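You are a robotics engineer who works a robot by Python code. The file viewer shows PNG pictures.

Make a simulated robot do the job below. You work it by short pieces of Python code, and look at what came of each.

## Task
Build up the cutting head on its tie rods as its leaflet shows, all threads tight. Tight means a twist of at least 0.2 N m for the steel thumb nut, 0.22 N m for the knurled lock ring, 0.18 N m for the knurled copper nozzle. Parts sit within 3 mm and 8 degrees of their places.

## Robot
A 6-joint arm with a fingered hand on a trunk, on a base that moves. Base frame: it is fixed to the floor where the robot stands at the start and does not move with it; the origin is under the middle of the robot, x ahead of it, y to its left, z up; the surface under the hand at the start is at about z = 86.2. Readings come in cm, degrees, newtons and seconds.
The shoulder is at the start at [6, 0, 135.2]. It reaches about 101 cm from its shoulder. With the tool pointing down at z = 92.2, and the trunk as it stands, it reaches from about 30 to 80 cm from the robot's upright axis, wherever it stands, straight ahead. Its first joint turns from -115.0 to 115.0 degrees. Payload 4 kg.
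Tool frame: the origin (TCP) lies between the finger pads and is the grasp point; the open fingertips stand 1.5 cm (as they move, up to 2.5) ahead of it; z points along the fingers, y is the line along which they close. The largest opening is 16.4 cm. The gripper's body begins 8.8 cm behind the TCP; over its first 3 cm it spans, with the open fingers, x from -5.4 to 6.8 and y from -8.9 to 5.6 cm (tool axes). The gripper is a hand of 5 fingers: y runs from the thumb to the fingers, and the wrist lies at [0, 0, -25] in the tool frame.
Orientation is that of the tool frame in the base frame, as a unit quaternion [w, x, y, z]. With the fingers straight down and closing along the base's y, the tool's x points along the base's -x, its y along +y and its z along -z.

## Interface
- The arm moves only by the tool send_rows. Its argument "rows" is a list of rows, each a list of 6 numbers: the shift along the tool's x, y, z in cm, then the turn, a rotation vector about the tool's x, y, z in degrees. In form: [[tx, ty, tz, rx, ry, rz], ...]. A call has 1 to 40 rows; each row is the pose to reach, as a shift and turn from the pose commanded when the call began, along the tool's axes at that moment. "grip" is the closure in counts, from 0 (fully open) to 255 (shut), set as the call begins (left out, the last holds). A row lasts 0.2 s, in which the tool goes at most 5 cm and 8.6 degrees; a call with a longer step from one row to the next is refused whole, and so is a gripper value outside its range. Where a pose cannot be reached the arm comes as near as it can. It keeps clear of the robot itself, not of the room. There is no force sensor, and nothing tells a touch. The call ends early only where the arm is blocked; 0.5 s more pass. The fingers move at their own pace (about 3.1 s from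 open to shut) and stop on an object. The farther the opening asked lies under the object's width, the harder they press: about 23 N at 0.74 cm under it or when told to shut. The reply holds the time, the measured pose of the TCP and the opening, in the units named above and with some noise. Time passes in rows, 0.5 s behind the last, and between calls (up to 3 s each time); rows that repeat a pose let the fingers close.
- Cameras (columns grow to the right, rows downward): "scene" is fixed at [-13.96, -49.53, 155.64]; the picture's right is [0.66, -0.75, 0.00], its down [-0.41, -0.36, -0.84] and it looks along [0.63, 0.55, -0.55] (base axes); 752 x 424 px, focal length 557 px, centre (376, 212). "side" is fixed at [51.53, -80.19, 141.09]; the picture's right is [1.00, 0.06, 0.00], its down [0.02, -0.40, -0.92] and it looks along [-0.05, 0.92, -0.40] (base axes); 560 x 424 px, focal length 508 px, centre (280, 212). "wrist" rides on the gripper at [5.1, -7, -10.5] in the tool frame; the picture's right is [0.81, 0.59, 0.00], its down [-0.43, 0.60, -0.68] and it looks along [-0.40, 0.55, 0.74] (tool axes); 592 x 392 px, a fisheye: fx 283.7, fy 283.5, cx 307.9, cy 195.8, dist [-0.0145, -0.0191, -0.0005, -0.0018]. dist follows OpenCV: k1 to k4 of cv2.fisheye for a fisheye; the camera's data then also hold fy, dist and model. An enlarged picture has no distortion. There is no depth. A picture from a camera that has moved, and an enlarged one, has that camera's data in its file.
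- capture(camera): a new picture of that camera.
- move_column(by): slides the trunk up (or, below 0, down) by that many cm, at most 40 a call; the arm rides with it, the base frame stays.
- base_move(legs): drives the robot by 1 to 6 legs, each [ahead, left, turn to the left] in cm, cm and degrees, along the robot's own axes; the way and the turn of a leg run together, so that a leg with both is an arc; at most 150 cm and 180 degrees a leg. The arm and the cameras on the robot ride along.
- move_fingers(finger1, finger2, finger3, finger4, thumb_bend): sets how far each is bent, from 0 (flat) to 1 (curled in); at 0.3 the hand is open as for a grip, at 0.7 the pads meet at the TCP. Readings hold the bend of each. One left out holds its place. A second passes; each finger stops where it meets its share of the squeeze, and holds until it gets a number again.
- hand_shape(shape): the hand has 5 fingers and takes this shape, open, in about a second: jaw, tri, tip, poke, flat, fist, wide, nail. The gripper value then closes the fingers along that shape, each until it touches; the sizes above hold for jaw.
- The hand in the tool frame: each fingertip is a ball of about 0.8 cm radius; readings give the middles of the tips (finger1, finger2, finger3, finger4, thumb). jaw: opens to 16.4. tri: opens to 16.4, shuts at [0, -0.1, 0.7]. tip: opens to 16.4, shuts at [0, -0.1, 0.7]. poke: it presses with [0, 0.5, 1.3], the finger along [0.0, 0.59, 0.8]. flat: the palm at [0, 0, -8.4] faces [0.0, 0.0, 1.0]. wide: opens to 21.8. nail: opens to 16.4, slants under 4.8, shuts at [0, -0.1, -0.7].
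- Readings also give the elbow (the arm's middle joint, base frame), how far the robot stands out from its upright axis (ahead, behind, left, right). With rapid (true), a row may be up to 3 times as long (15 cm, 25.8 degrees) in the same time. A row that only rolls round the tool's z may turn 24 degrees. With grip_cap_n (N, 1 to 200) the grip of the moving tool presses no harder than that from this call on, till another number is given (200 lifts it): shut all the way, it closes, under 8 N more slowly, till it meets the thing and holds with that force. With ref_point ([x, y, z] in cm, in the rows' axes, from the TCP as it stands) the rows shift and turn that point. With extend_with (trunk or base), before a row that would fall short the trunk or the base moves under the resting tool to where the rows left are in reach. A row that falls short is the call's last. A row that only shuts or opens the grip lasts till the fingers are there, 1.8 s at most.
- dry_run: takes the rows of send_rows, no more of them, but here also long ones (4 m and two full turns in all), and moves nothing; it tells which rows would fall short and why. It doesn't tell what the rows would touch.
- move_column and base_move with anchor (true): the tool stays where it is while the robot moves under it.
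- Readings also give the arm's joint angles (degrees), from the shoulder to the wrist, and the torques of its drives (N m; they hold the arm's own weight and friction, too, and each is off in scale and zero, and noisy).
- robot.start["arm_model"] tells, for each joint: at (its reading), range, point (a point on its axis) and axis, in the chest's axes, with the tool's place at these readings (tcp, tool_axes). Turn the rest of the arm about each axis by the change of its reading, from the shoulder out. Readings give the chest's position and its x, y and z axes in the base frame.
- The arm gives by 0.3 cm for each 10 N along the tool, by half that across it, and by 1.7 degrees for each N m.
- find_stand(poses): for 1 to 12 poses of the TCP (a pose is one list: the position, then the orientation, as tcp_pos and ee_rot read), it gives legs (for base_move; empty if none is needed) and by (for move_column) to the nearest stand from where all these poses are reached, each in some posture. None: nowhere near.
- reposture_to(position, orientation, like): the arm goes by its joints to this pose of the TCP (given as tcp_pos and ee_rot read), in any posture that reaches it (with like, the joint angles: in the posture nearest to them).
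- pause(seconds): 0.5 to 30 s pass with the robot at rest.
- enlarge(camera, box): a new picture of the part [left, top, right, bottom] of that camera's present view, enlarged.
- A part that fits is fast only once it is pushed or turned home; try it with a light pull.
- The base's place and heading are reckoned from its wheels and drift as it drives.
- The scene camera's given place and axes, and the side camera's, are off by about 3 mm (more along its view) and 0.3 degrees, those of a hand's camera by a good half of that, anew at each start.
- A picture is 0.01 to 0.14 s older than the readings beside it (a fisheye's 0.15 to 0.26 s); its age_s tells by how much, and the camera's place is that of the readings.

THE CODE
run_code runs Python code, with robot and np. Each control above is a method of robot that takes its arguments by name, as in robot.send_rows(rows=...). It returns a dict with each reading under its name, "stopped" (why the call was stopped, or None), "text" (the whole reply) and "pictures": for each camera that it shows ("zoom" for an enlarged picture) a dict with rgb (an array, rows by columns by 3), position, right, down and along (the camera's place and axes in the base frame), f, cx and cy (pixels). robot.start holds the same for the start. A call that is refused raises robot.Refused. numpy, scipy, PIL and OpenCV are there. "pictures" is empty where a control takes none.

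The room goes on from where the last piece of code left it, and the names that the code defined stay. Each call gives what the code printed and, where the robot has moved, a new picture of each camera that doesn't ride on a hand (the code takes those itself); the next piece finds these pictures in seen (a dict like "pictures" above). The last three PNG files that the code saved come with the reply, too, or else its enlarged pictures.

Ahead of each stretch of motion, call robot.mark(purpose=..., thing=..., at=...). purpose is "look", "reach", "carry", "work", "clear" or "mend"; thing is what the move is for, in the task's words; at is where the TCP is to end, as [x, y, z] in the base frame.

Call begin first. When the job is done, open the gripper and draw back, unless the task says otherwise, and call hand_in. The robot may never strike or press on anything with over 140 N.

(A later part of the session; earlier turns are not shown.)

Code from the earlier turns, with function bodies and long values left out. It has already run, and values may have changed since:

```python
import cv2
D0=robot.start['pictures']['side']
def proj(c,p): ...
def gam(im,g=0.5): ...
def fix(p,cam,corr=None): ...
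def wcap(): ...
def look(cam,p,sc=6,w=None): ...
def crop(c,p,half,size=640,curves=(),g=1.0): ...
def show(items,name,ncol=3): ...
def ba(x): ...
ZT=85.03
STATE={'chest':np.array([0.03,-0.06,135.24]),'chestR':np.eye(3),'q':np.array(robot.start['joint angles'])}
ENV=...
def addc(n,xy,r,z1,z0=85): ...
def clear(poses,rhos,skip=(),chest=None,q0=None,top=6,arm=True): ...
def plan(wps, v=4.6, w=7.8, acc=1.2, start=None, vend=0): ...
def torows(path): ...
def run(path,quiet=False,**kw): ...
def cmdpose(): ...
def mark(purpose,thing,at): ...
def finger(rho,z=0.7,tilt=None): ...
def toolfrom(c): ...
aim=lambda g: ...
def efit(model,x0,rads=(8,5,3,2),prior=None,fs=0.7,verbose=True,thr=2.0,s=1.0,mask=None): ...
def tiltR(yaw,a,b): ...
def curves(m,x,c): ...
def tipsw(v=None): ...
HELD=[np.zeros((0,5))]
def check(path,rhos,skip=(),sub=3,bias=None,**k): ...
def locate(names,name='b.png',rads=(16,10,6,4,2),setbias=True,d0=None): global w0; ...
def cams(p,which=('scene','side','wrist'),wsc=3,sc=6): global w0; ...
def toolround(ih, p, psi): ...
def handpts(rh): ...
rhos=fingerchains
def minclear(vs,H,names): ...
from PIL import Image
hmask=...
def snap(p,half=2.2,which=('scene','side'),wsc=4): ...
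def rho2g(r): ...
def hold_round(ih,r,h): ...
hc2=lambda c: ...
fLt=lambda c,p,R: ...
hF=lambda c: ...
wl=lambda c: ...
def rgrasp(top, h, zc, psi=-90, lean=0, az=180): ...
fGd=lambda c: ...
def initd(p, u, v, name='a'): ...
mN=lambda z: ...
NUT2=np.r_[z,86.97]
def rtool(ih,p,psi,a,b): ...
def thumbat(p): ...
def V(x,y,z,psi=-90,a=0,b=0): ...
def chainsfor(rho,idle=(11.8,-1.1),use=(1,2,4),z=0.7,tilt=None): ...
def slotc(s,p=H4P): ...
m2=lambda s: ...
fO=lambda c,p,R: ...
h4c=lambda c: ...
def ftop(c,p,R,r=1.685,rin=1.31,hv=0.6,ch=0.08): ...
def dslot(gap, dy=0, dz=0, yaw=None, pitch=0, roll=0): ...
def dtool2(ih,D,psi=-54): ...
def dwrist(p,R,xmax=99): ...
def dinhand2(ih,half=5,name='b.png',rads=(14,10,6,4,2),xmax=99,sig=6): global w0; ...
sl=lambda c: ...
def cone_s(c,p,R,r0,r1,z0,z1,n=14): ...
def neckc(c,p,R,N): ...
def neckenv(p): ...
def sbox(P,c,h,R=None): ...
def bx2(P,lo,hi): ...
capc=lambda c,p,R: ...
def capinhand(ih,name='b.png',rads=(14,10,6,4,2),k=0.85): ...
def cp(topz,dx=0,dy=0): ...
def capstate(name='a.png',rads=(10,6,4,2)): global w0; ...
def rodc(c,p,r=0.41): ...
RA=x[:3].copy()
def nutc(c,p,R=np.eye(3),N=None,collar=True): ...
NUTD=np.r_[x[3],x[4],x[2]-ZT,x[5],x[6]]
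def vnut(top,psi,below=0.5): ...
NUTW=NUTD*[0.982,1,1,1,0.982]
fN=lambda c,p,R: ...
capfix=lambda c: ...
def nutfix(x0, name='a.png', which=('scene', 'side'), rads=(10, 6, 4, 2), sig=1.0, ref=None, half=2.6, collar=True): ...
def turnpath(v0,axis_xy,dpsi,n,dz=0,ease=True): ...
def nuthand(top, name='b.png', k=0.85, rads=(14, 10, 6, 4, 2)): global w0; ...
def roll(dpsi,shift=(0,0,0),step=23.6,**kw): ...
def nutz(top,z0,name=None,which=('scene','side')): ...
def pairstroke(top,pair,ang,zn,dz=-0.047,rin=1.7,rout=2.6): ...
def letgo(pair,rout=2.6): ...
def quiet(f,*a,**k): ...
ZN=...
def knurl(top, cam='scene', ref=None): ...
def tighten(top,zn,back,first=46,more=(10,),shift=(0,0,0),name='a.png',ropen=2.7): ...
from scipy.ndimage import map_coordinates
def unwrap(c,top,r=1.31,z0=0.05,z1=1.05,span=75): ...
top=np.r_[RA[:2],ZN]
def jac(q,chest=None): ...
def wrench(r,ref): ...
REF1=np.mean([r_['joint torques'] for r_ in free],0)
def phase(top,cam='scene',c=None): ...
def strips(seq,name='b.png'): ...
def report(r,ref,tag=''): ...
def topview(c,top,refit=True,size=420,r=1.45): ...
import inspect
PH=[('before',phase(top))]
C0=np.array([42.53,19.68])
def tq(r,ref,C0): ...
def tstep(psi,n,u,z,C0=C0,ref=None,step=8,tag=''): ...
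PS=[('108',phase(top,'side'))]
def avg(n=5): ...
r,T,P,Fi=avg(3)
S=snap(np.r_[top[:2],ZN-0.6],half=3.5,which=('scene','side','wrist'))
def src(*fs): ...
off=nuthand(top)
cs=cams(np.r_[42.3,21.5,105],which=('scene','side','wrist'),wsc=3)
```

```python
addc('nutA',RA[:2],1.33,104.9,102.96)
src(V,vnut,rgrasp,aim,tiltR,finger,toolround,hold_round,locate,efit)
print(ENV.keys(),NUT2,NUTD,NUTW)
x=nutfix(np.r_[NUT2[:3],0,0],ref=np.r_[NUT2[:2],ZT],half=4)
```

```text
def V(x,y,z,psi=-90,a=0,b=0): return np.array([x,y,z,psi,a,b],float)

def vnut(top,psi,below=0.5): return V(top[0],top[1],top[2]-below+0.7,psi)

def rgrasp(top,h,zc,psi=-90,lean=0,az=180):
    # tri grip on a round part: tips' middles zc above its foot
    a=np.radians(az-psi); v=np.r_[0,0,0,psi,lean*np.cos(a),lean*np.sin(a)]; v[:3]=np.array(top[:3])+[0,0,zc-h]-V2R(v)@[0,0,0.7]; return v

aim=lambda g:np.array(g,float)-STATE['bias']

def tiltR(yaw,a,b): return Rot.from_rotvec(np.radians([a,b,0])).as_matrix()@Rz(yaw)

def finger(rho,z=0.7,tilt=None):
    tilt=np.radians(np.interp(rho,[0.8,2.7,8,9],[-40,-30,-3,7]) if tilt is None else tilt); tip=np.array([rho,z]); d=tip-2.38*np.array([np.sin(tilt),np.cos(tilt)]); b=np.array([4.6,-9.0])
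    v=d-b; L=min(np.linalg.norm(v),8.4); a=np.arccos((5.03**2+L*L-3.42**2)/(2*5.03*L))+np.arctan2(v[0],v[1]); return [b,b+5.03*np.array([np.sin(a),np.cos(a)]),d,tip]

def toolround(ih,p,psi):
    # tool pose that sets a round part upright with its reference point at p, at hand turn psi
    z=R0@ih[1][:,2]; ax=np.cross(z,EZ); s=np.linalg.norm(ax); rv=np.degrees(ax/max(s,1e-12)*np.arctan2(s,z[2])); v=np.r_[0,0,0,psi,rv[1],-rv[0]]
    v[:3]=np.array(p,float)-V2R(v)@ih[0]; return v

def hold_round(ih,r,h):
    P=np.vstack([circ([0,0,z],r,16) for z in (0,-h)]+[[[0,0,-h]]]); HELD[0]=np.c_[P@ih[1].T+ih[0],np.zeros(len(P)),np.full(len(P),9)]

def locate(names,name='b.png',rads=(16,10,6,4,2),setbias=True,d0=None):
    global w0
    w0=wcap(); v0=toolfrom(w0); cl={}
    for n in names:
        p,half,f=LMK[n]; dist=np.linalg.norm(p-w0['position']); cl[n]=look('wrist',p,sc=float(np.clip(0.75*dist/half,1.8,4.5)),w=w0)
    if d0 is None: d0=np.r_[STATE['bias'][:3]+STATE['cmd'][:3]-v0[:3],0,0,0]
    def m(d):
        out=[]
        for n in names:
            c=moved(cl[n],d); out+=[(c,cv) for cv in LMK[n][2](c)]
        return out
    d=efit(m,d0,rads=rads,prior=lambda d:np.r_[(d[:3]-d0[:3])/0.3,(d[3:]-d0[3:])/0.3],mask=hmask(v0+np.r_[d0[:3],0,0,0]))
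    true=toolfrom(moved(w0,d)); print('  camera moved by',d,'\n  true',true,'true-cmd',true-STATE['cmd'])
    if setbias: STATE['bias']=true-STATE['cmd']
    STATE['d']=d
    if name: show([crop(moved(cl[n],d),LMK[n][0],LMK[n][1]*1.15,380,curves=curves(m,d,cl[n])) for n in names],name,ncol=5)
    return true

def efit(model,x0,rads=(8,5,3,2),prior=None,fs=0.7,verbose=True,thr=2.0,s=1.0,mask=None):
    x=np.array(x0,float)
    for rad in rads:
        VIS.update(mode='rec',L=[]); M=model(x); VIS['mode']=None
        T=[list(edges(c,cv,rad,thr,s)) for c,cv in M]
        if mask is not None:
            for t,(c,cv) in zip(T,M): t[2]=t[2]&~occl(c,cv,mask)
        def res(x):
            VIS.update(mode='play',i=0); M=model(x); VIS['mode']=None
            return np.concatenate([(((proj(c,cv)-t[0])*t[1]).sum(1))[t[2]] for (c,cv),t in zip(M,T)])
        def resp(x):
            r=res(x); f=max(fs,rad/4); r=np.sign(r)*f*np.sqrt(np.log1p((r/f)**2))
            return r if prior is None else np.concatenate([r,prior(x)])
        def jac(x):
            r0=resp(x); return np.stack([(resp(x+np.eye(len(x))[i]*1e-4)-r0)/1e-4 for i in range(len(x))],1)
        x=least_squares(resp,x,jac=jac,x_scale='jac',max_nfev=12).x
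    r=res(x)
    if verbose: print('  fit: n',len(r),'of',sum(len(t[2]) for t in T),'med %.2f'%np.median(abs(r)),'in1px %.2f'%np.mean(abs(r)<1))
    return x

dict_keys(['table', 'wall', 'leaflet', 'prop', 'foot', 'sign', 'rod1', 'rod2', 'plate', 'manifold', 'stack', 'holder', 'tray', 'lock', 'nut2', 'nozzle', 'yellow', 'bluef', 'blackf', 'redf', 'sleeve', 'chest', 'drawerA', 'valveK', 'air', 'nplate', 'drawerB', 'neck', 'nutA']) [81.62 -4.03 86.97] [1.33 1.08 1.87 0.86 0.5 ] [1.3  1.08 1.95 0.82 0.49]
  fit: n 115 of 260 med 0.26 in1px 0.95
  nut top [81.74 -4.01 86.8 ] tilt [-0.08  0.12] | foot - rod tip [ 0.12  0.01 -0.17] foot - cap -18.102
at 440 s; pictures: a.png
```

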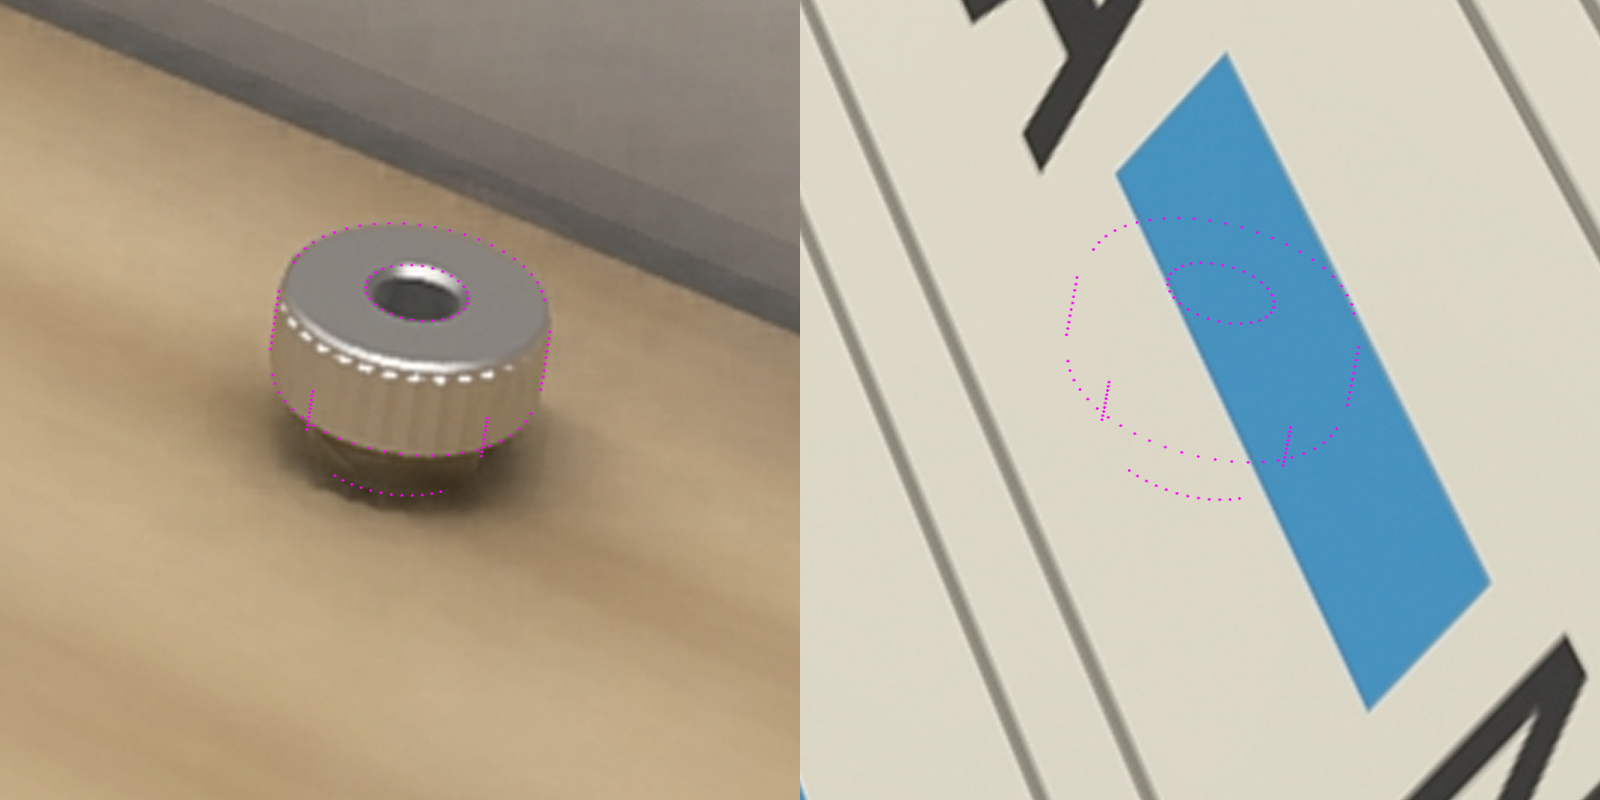

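```python
c=look('scene',NUT2-[0,0,1],sc=6)
xy=efit(lambda x:[(c,cv) for cv in nutc(c,np.r_[x,86.96])],NUT2[:2]); print(xy)
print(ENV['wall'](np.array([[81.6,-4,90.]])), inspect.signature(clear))
for psi in(-90,-75,-105):
  for lean in (0,8,12,16,20):
    v=rgrasp(NUT2,1.94,1.4,psi,lean,180)
    for rho in (2.9,):
        H=handpts(chainsfor(rho))
        print(psi,lean,v.round(2),minclear([v],H,['wall']),minclear([v],H,['table']),minclear([v],H,['nut2']), robot.dry_run(rows=torows(v[None]))['text'].split('\nfingertips')[0][-90:].replace('\n',' '))
print(np.array(finger(2.9)), np.array(finger(2.1)))
```

```text
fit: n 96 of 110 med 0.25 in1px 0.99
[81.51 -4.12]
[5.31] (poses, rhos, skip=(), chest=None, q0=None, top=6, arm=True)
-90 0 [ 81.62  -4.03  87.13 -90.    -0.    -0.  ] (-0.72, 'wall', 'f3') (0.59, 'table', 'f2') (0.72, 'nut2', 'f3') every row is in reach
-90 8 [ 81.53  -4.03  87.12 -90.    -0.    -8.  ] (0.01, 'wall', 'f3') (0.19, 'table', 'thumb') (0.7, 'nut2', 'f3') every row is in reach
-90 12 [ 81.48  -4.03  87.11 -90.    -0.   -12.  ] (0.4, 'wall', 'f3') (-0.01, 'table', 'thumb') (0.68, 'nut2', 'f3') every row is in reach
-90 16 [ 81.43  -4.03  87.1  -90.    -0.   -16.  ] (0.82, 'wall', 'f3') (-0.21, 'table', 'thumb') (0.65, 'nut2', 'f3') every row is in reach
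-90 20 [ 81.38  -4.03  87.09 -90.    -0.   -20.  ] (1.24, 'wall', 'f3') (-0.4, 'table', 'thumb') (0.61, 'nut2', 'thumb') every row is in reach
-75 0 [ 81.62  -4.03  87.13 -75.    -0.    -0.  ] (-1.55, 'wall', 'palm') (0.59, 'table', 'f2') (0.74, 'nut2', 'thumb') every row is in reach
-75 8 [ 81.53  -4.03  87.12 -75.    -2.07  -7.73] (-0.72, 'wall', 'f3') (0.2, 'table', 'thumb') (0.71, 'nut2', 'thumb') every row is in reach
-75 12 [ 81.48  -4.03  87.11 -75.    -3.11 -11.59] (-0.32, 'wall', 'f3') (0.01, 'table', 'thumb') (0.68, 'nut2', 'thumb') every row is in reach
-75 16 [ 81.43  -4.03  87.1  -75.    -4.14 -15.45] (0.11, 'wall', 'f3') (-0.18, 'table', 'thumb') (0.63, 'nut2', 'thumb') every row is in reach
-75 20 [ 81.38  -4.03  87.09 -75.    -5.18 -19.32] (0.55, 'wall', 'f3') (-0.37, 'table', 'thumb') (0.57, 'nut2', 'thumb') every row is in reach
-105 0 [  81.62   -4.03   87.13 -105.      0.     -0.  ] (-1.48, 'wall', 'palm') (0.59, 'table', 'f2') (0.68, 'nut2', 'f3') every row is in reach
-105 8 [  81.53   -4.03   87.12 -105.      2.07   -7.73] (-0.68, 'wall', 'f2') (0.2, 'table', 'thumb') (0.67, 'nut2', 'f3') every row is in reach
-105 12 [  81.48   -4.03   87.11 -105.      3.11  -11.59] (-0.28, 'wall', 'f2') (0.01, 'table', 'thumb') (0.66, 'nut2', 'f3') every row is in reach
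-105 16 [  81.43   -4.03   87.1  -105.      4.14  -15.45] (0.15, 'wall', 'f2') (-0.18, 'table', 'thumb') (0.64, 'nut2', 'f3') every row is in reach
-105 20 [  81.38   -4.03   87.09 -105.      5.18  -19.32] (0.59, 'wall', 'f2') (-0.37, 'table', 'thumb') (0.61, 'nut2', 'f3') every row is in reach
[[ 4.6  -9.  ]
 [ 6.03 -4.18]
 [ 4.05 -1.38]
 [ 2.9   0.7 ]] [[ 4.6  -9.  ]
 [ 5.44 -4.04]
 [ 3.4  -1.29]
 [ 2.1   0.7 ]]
at 440 s; pictures: scene, side, 1701_zoom.png
```

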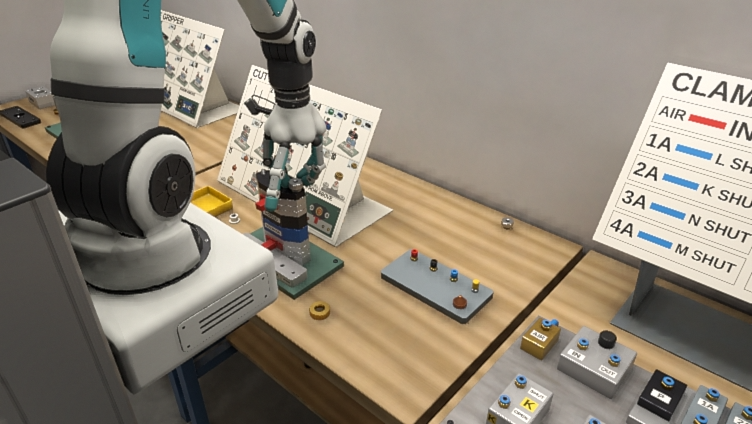

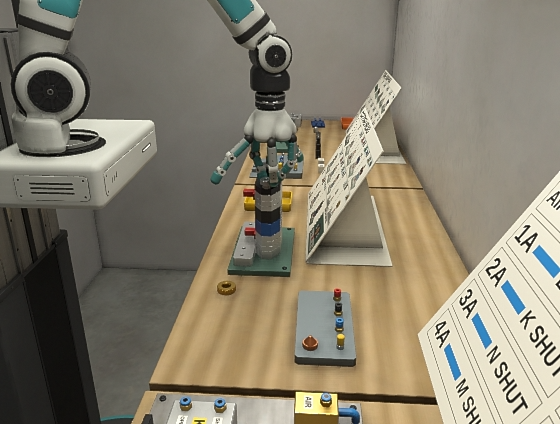

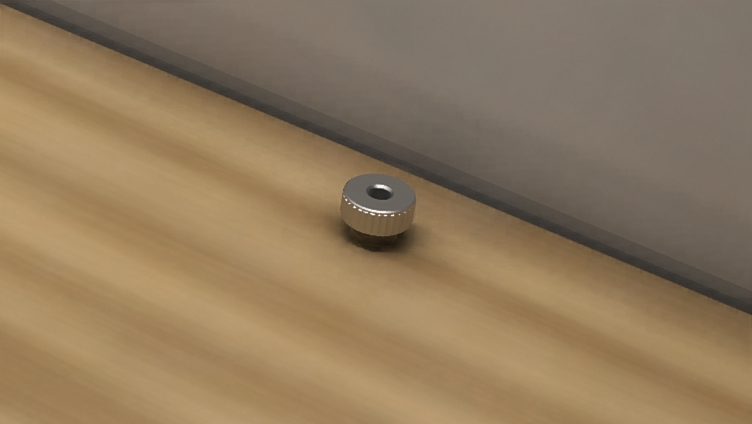

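```python
NUT2=np.array([81.55,-4.09,86.96])
mark('clear','steel thumb nut',[43.5,19.6,105.2])
c=STATE['cmd'].copy(); r=run([c,c,c],grip=rho2g(2.9)); STATE['cmd']=cmdpose(); print(STATE['cmd']); report(r,REF1)
PH.append(('open',phase(top))); PS.append(('open',phase(top,'side')))
S=snap(np.r_[top[:2],ZN-0.6],half=3.5,which=('scene','side','wrist')); show(S,'a.png',ncol=3); strips(PH[-2:]+PS[-2:])
```

```text
t 442.5 stopped None | meas [  43.84   19.11  105.26 -137.04    0.08    0.21] off [-0.05  0.08  0.06 -0.04  0.08  0.21] | w 4.43 bend [0.02, 0.6, 0.6, 0.0, 0.59]
   q [-21.1, 11.6, 0.0, 130.6, 0.3, 37.7, 67.9] tq [0.06, -14.7, 0.17, -4.54, -0.01, -0.12, -0.1]
[  43.85   19.01  105.19 -137.01    0.     -0.02]
 442.5 None psi -137 tq7 -0.10 Mz 0.10 F u -0.2 n 0.8 up 1.1 off [-0.01  0.1   0.07] 
     rho [11.61  2.86  2.8  11.87  2.99] z [-0.82  0.64  0.62 -1.09  0.64] lag [-0.  0. -1. -0. -1.]
at 443 s; pictures: scene, side, a.png, b.png
```

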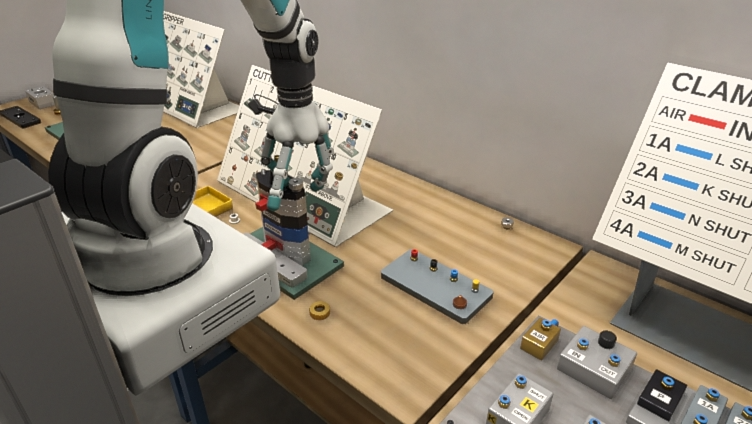

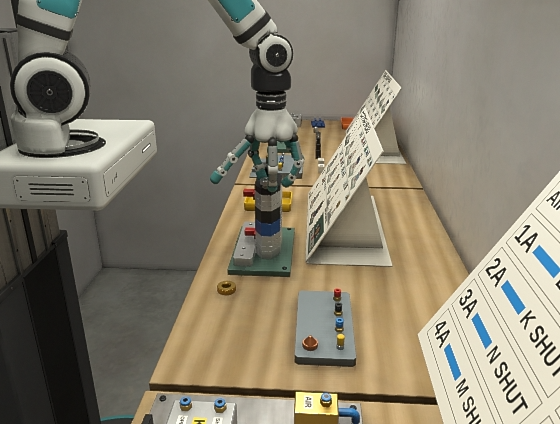

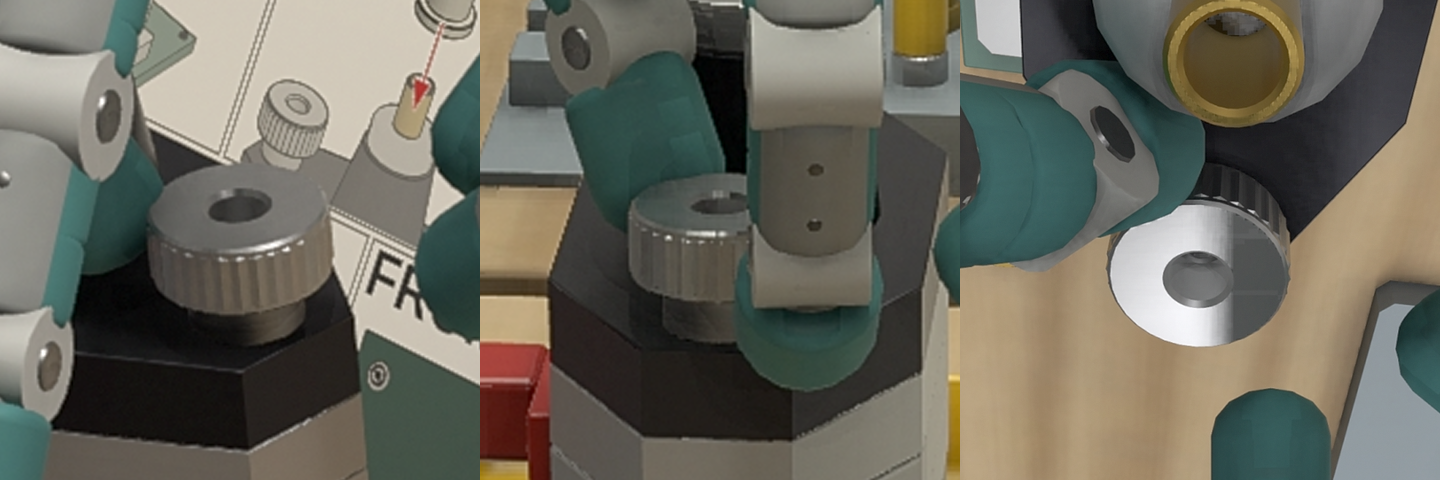

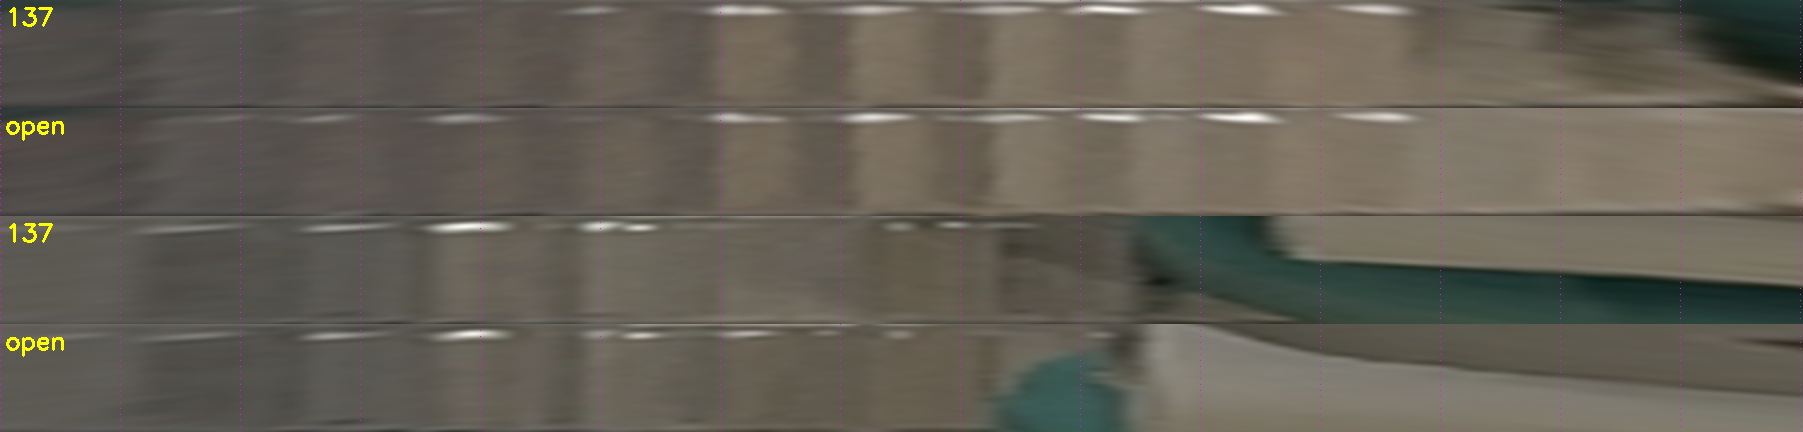

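```python
STATE['bias']=np.array([-0.05,0.2,-0.05,0,0,0.]); HELD[0]=None if HELD[0] is None else None
G2=rgrasp(NUT2,1.94,1.42,-90,10,180)
c=STATE['cmd']; hov=G2+[-2.2,0,4.2,0,0,0]
path=plan([(c+[0,0,2.2,3,0,0],1.2,1.5),(V(46,16,112,-120),4),(V(70,-2,101,-92,0,-7),6),hov+[0,0,0,0,0,0]],acc=1.0)
q=check(path,chainsfor(2.9),top=8); print(path[:8].round(1))
```

```text
rows 17 | every row is in reach
Traceback (most recent call last):
  File "code291", line 5, in <module>
    q=check(path,chainsfor(2.9),top=8); print(path[:8].round(1))
  File "code48", line 6, in check
    return clear([V2P(x) for x in D],rhos,skip,**k)
ValueError: all the input array dimensions except for the concatenation axis must match exactly, but along dimension 1, the array at index 0 has size 5 and the array at index 1 has size 1
at 443 s; pictures: scene, side
```

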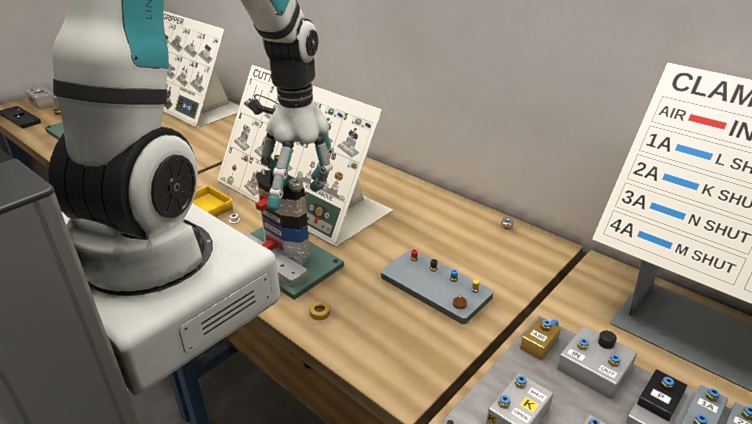

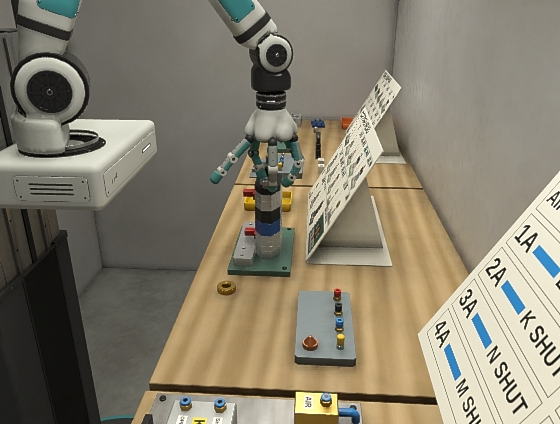

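```python
HELD[0]=np.zeros((0,5))
q=check(path,chainsfor(2.9),top=8); print(path[:8].round(1))
```

```text
rows 17 | every row is in reach
 clear: [(-0.48, 'nutA', 'thumb', 2), (0.43, 'neck', 'thumb', 0), (0.58, 'rod1', 'thumb', 0), (0.68, 'stack', 'thumb', 0), (2.53, 'wall', 'f3', 51), (2.85, 'leaflet', 'f1', 27), (3.2, 'nut2', 'f3', 51), (3.61, 'drawerB', 'thumb', 0)]
 q end [ 8. 65.  0. 63.  2. 42. -9.] min [-21.   6.   0.  63.  -2.  37.  -9.] max [  8.  65.   0. 131.   2.  47.  68.] ik err 0.00
[[  43.9   19.   105.7 -136.3    0.    -0. ]
 [  43.9   18.9  107.1 -134.2    0.    -0. ]
 [  44.4   18.2  108.6 -130.2    0.    -0. ]
 [  45.4   17.   110.4 -124.7    0.    -0. ]
 [  47.9   14.6  111.  -118.     0.    -0.6]
 [  51.2   12.1  109.6 -113.9    0.    -1.5]
 [  54.6    9.6  108.1 -110.     0.    -2.5]
 [  57.9    7.1  106.6 -106.2    0.    -3.5]]
at 443 s; pictures: scene, side
```

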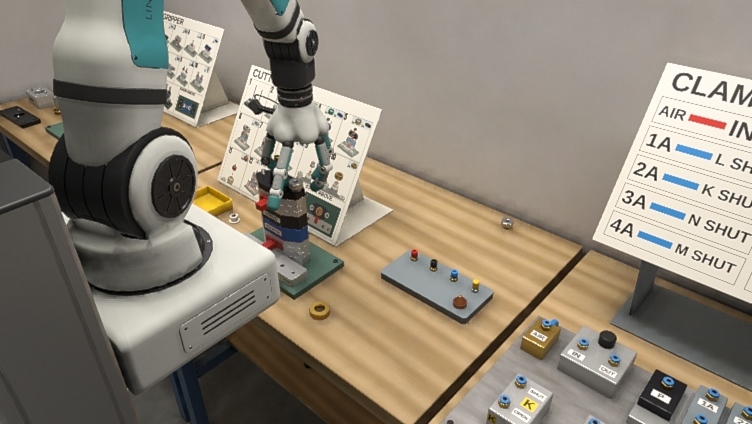

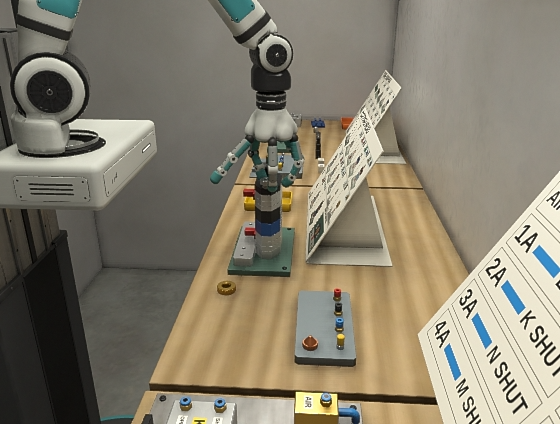

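```python
c=STATE['cmd']
path=plan([(c+[-0.6,0.2,0.9,0,0,0],0.4,0.8),(c+[-0.6,0.1,3.0,0,0,0],1.0,1.8),(V(46,15.5,110.5,-124),4),(V(70,-2,101,-92,0,-7),6),hov],acc=1.0)
q=check(path,chainsfor(2.95),top=6)
mark('reach','second steel thumb nut',G2)
r=run(path)
w0=wcap(); Image.fromarray(np.asarray(w0['rgb'])).resize((1184,784),Image.BICUBIC).save('a.png')
S=snap(NUT2+[2,0,0],half=8,which=('scene','wrist'),wsc=2); show(S,'b.png')
```

```text
rows 17 | every row is in reach
 clear: [(-0.42, 'nutA', 'thumb', 0), (0.42, 'neck', 'thumb', 0), (0.63, 'rod1', 'thumb', 0), (0.68, 'stack', 'thumb', 0), (2.5, 'wall', 'f3', 51), (2.64, 'leaflet', 'f1', 27)]
 q end [ 8. 65.  0. 63.  2. 42. -9.] min [-22.   7.   0.  63.  -2.  37.  -9.] max [  8.  65.   0. 131.   2.  45.  69.] ik err 0.00
t 447.1 stopped None | meas [ 79.22  -4.1   91.34 -90.08  -0.16  -9.9 ] off [-0.01 -0.01  0.01 -0.08 -0.16  0.1 ] | w 4.27 bend [0.0, 0.6, 0.6, 0.0, 0.59]
   q [7.6, 64.1, 0.0, 64.0, 1.6, 41.9, -8.6] tq [-0.76, -28.7, 0.08, -5.63, 0.2, -0.24, 0.1]
at 447 s; pictures: scene, side, a.png, b.png
```

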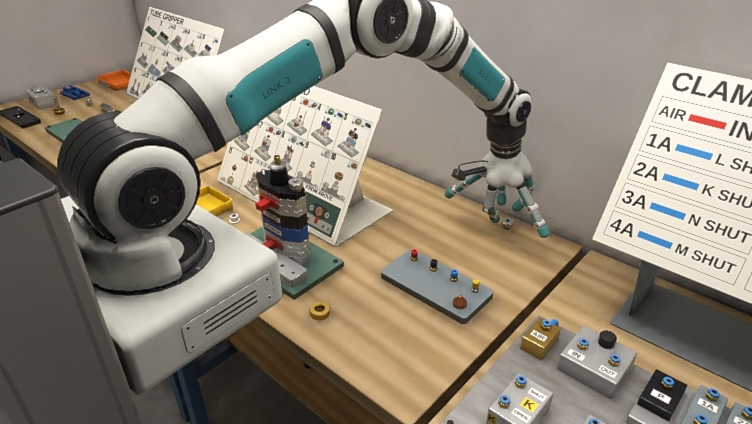

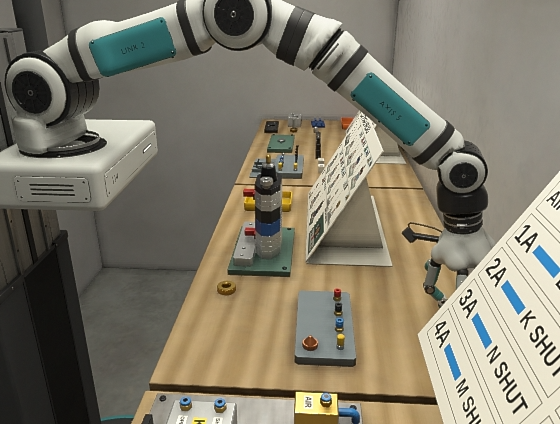

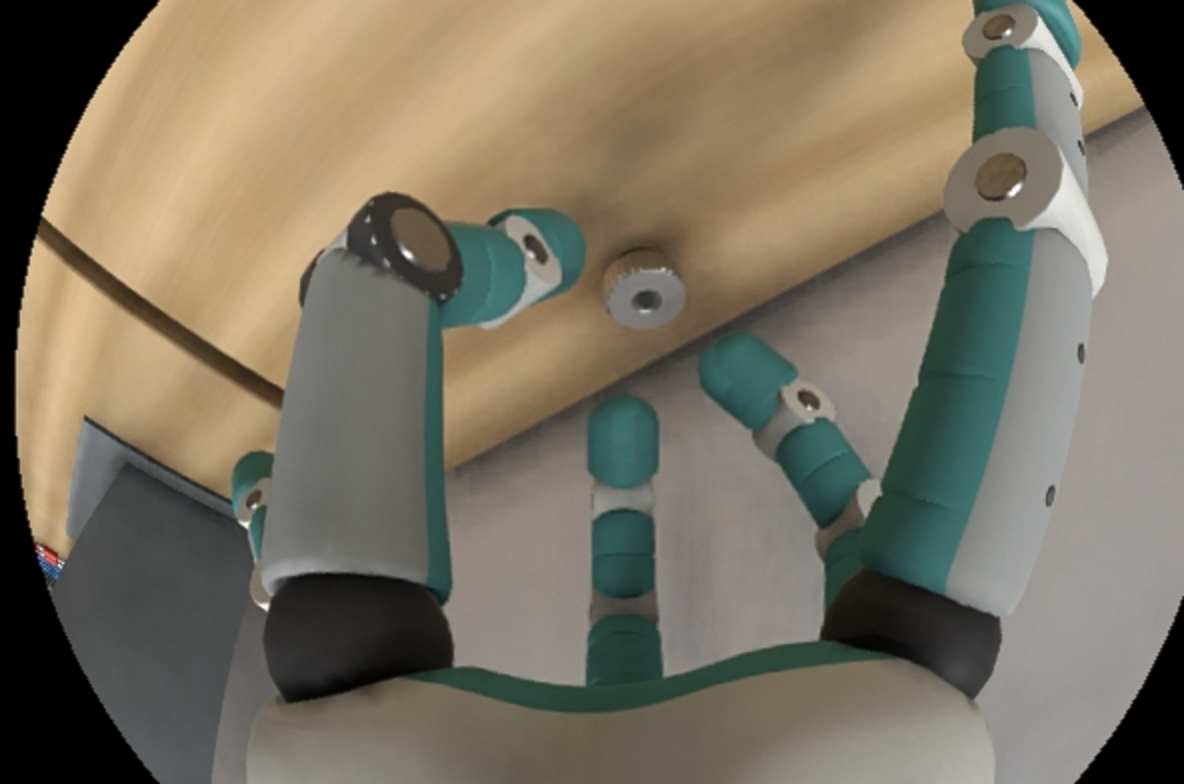

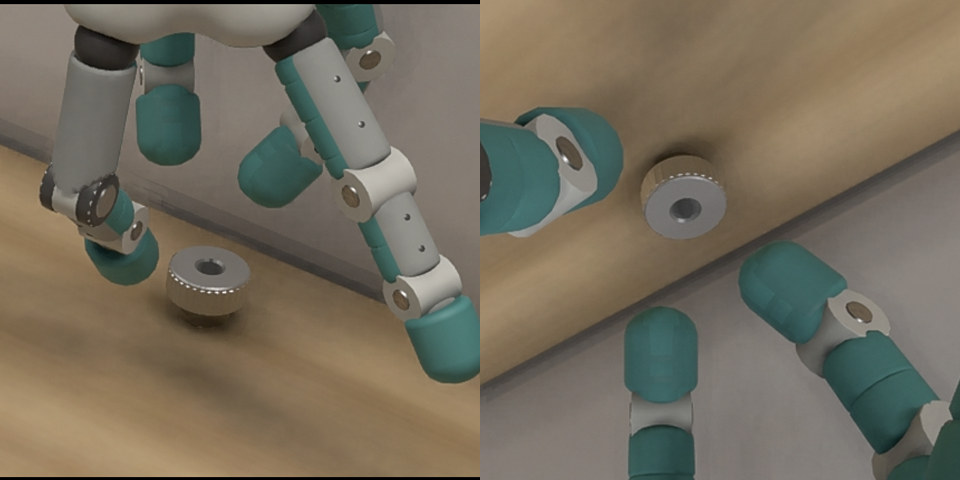

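```python
w0=wcap(); v0=toolfrom(w0); print('tool from picture',v0)
c=look('wrist',NUT2-[0,0,0.9],sc=5,w=w0)
m=lambda x:[(c,cv) for cv in nutc(c,x,N=NUTW,collar=False)]
x=efit(m,NUT2+[0,0,0.2],rads=(20,12,8,4,2)); print('free',x)
for z in (86.96,87.06,87.16,87.26):
    xy=efit(lambda y:m(np.r_[y,z]),x[:2],rads=(8,4,2),verbose=False); print(z,xy)
ce=look('wrist',np.array([86.9,-4,85.2]),sc=2,w=w0)
for z in (85.04,85.24):
    line=lambda y:[(ce,np.c_[np.full(40,y[0])+y[1]*np.linspace(-6,6,40),np.linspace(-10,2,40),np.full(40,z)])]
    y=efit(line,[86.9,0.009],rads=(12,6,3),mask=hmask(k=1.1)); print('edge',z,y)
# the hand as the scene camera sees it
cs=look('scene',NUT2+[-2,0,4],sc=5)
T=tipsw(STATE['meas']); 
show([crop(c,x-[0,0,.9],3,640,curves=curves(m,x,c)),crop(ce,np.array([86.9,-4,85.2]),7,640,curves=curves(line,y,ce)),crop(cs,NUT2+[-3,0,4],6,640,curves=[proj(cs,np.array([t+0.85*(np.cos(a)*cs['right']+np.sin(a)*cs['down']) for a in np.linspace(0,6.28,30)])) for t in T] if False else [np.array([t+0.85*(np.cos(a)*np.array(cs['right'])+np.sin(a)*np.array(cs['down'])) for a in np.linspace(0,6.28,30)]) for t in T])],'a.png')
```

```text
tool from picture [ 79.23  -4.    91.31 -90.18  -0.27  -9.86]
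  fit: n 92 of 98 med 0.43 in1px 0.91
free [81.48 -4.17 87.18]
86.96 [81.51 -4.2 ]
87.06 [81.57 -4.23]
87.16 [81.49 -4.18]
87.26 [81.4  -4.14]
  fit: n 33 of 40 med 0.03 in1px 1.00
edge 85.04 [86.22  0.01]
  fit: n 23 of 40 med 1.17 in1px 0.43
edge 85.24 [86.4   0.12]
at 447 s; pictures: a.png
```

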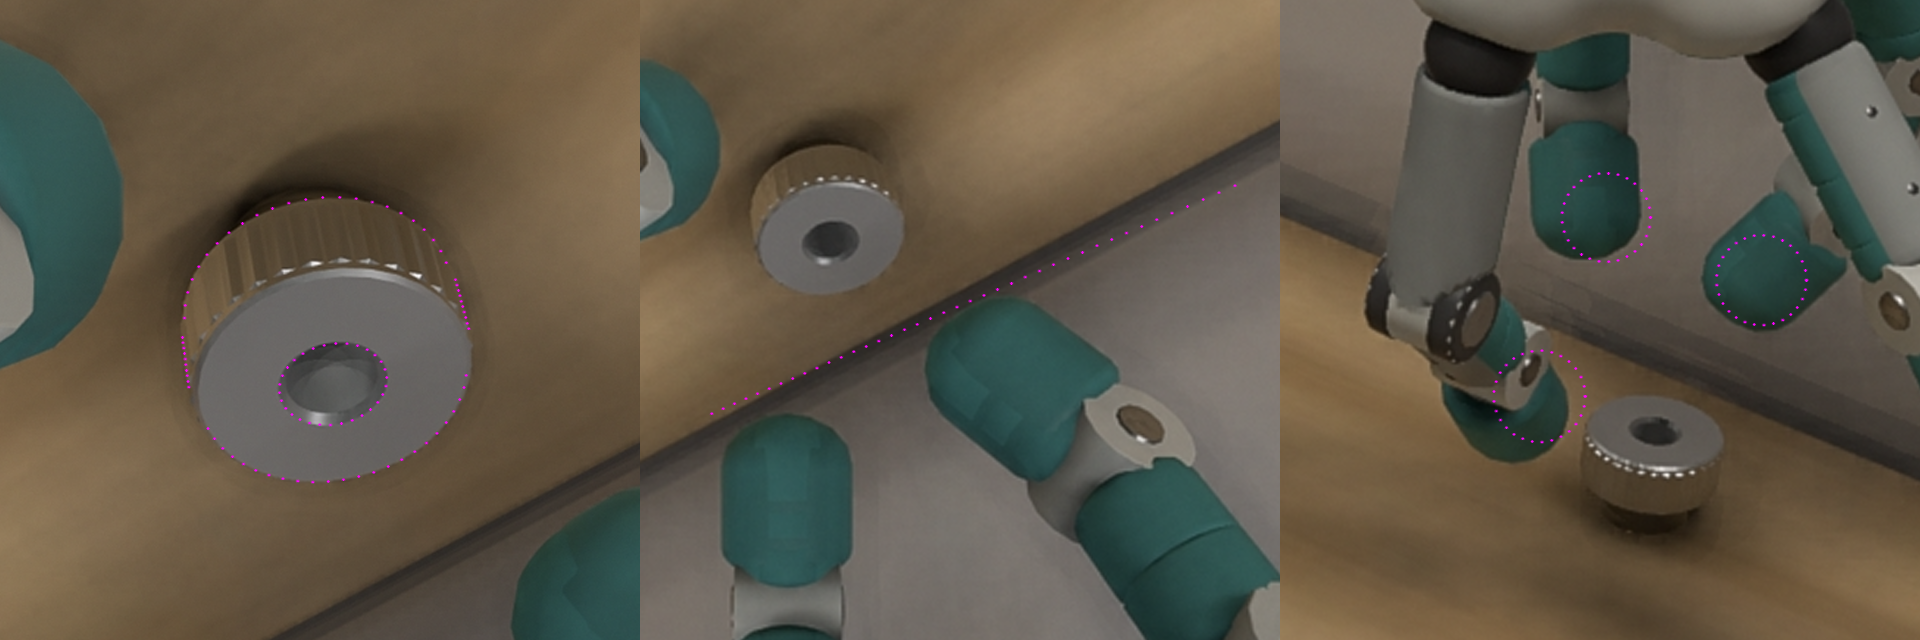

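```python
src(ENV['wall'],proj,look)
def ray(c,uv):
    d=np.array(c['along'])+(uv[0]-c['cx'])/c['f']*np.array(c['right'])+(uv[1]-c['cy'])/c['f']*np.array(c['down']); return np.array(c['position']),d
c1=look('scene',np.array([86.5,-12,85.04]),sc=4)
line=lambda y:[(c1,np.c_[np.full(40,y[0])+y[1]*np.linspace(-2,2,40),np.linspace(-15,-11,40),np.full(40,85.04)])]
ys=[]
for x0 in (85.6,86.0,86.4,86.9):
    y=efit(line,[x0,0.009],rads=(4,3,2),verbose=False); print(x0,y); ys.append(y)
c2=look('side',np.array([86.5,60,85.04]),sc=4); c3=look('side',np.array([86.5,200,120]),sc=1.5)
L=lambda x,y0,y1,z=85.04:np.c_[np.full(40,x)+0.009*np.linspace(y0,y1,40),np.linspace(y0,y1,40),np.full(40,z)]
def ov(c,ls):
    im=gam(np.asarray(c['rgb']),0.7).copy()
    for l,col in ls:
        for u in proj(c,l): cv2.circle(im,(int(round(u[0])),int(round(u[1]))),1,col,-1)
    return im
a=ov(c1,[(L(86.95,-20,-5),(255,0,255)),(L(86.1,-20,-5),(0,255,255))]); b=ov(c2,[(L(86.95,20,120),(255,0,255)),(L(86.1,20,120),(0,255,255))])
Image.fromarray(np.hstack([a,b])).resize((1968,636),Image.BICUBIC).save('a.png'); Image.fromarray(gam(np.asarray(c3['rgb']),0.7)).resize((1120,848)).save('b.png')
```

```text
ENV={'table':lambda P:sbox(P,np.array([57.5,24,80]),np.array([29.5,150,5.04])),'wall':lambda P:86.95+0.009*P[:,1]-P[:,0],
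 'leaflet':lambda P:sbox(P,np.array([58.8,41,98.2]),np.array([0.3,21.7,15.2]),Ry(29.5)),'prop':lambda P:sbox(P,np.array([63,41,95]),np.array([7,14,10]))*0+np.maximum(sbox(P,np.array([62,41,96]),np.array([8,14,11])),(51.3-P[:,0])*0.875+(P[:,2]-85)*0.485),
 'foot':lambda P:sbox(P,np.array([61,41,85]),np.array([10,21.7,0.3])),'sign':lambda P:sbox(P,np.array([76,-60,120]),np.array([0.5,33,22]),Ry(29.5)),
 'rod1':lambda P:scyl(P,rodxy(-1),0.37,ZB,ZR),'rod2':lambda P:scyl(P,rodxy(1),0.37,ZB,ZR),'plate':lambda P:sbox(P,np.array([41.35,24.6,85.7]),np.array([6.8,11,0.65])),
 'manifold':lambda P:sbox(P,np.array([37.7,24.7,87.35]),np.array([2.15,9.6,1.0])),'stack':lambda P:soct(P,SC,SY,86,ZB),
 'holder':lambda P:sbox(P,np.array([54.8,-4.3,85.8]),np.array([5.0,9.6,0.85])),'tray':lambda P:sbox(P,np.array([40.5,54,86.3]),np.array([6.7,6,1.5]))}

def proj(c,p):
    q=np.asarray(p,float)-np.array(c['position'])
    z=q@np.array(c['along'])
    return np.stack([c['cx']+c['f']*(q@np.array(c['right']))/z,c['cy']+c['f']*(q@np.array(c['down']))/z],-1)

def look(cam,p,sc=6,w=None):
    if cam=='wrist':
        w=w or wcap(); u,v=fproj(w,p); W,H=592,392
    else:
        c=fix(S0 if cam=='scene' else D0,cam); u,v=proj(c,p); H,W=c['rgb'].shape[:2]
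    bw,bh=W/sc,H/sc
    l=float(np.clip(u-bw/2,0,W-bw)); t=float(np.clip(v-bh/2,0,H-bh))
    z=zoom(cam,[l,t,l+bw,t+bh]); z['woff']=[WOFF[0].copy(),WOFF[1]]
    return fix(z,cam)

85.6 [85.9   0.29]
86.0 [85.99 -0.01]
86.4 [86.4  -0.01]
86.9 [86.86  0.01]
at 447 s; pictures: a.png, b.png
```

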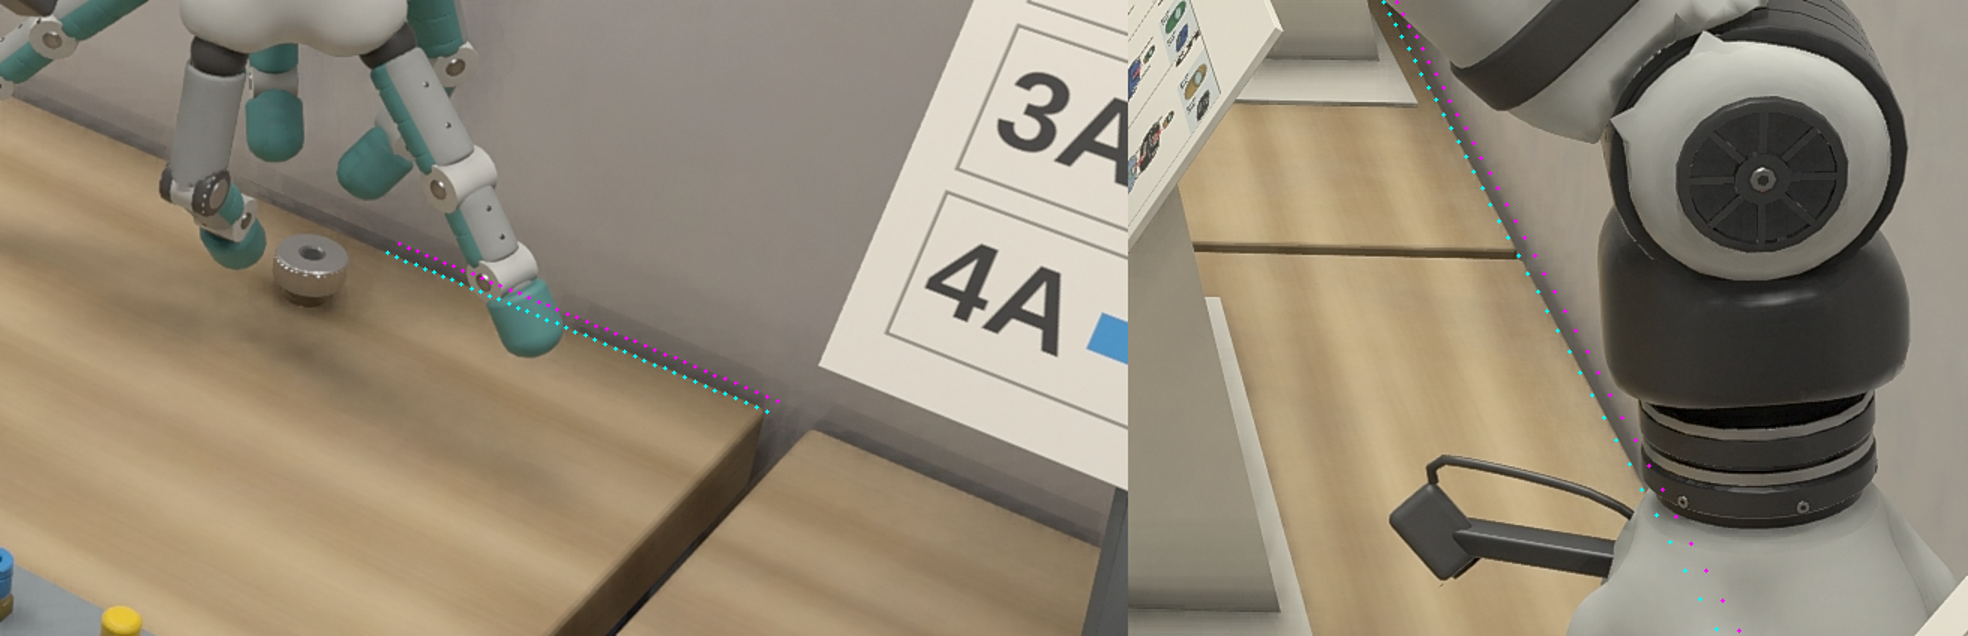

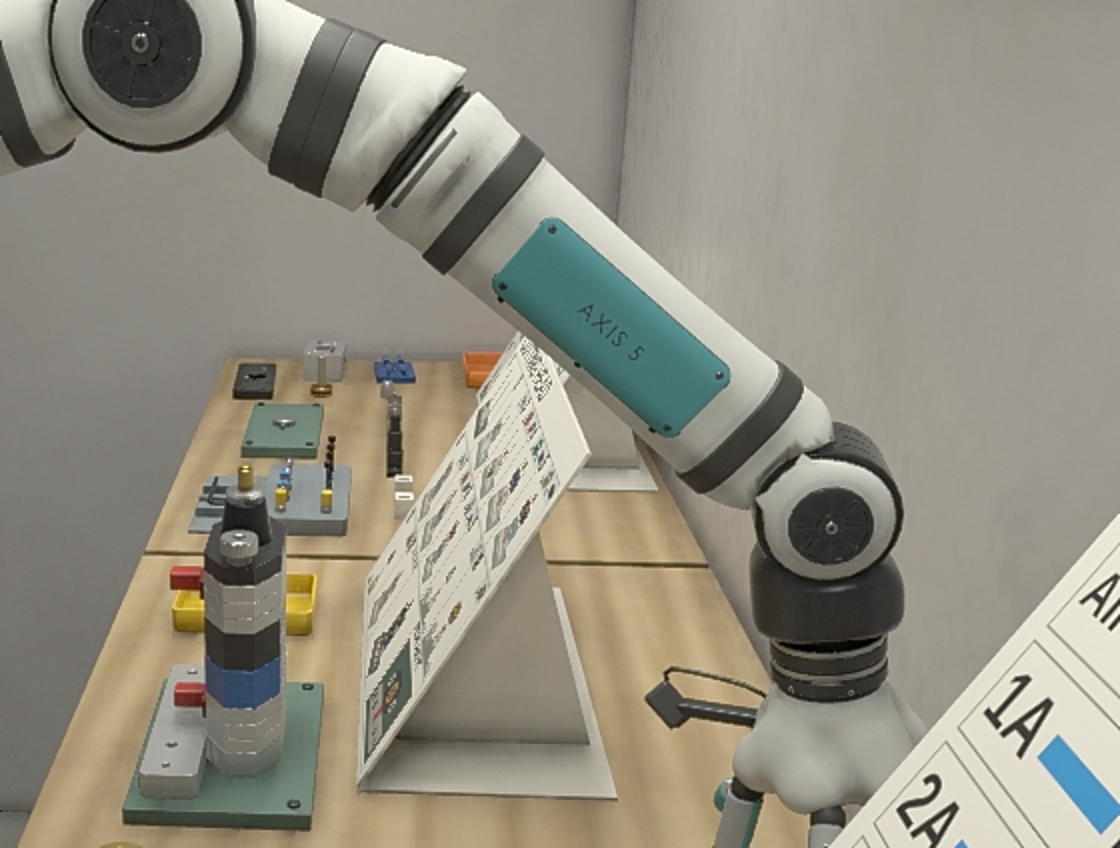

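```python
from scipy.ndimage import gaussian_filter
w0=wcap()
pw=np.array([87,-12,93.]); cw=look('wrist',pw,sc=1.6,w=w0); cs=look('scene',pw,sc=4)
def rect(c,X,Y,Z):
    yy,zz=np.meshgrid(Y,Z); uv=proj(c,np.stack([X+0.009*yy,yy,zz],-1).reshape(-1,3)); G=np.asarray(c['rgb']).astype(float).mean(2)
    return map_coordinates(G,[uv[:,1],uv[:,0]],order=1,cval=0).reshape(yy.shape)
Y=np.arange(2,-24,-0.05); Z=np.arange(102,85,-0.05)
ims=[]
for c in (cw,cs):
    G=rect(c,87,Y,Z); h=gaussian_filter(G,2)-gaussian_filter(G,25); ims.append(np.clip(128+h*35,0,255).astype(np.uint8))
Image.fromarray(np.hstack(ims)).resize((2080,680)).save('a.png')
# room corner from the side camera
c=fix(robot.capture(camera='side')['pictures']['side'],'side') if False else None
cA=look('side',np.array([-50,270,0]),sc=5); cB=look('side',np.array([89,270,130]),sc=5)
Image.fromarray(np.hstack([gam(np.asarray(cA['rgb']),0.7),np.asarray(cB['rgb'])])).save('b.png')
```

```text
at 447 s; pictures: b.png
```

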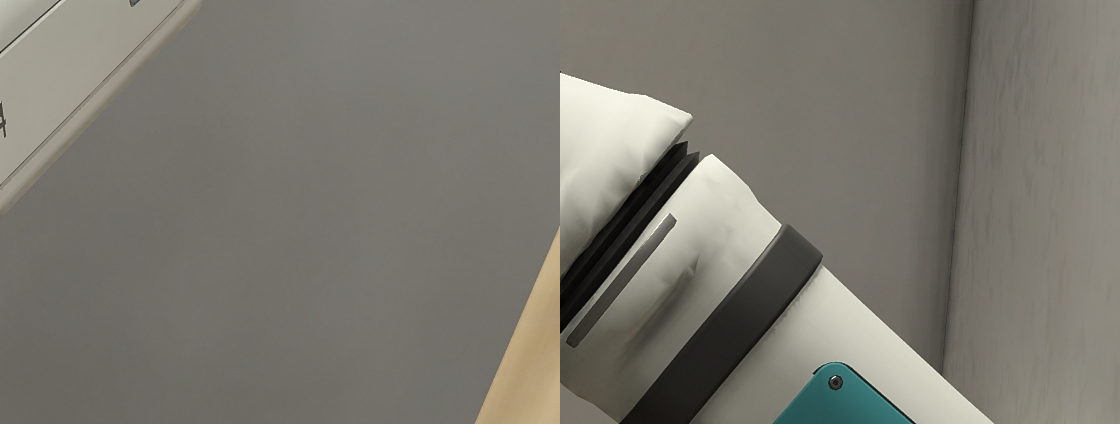

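View a.png

```text
The path a.png is not an absolute path, it should start with `/`. Maybe you meant /a.png?
```

```python
cS=fix(D0,'side')
p,d=ray(cS,(150,268)); t=-p[2]/d[2]; pf=p+t*d; print(pf)
cA=look('side',pf,sc=6); cE=look('side',np.array([80,170,85]),sc=4)
Image.fromarray(np.hstack([gam(np.asarray(cA['rgb']),0.7),np.asarray(cE['rgb'])])).save('b.png')
for uv in ((972-560,5),(957-560,190),(944-560,365)):
    p,d=ray(cB,uv); print([ (Yf,(p+d*(Yf-p[1])/d[1]).round(2)[0]-0.009*Yf) for Yf in (200,240,280,320)])
import os; print(os.getcwd())
Image.fromarray(np.hstack(ims)).resize((2080,680)).save('c.png')
```

```text
[-35.   160.67   0.  ]
[(200, np.float64(92.58)), (240, np.float64(98.38000000000001)), (280, np.float64(104.18)), (320, np.float64(109.98))]
[(200, np.float64(92.69)), (240, np.float64(98.51)), (280, np.float64(104.32000000000001)), (320, np.float64(110.14))]
[(200, np.float64(92.93)), (240, np.float64(98.78)), (280, np.float64(104.62)), (320, np.float64(110.47))]
/workdir/runs/start0
at 447 s; pictures: b.png
```

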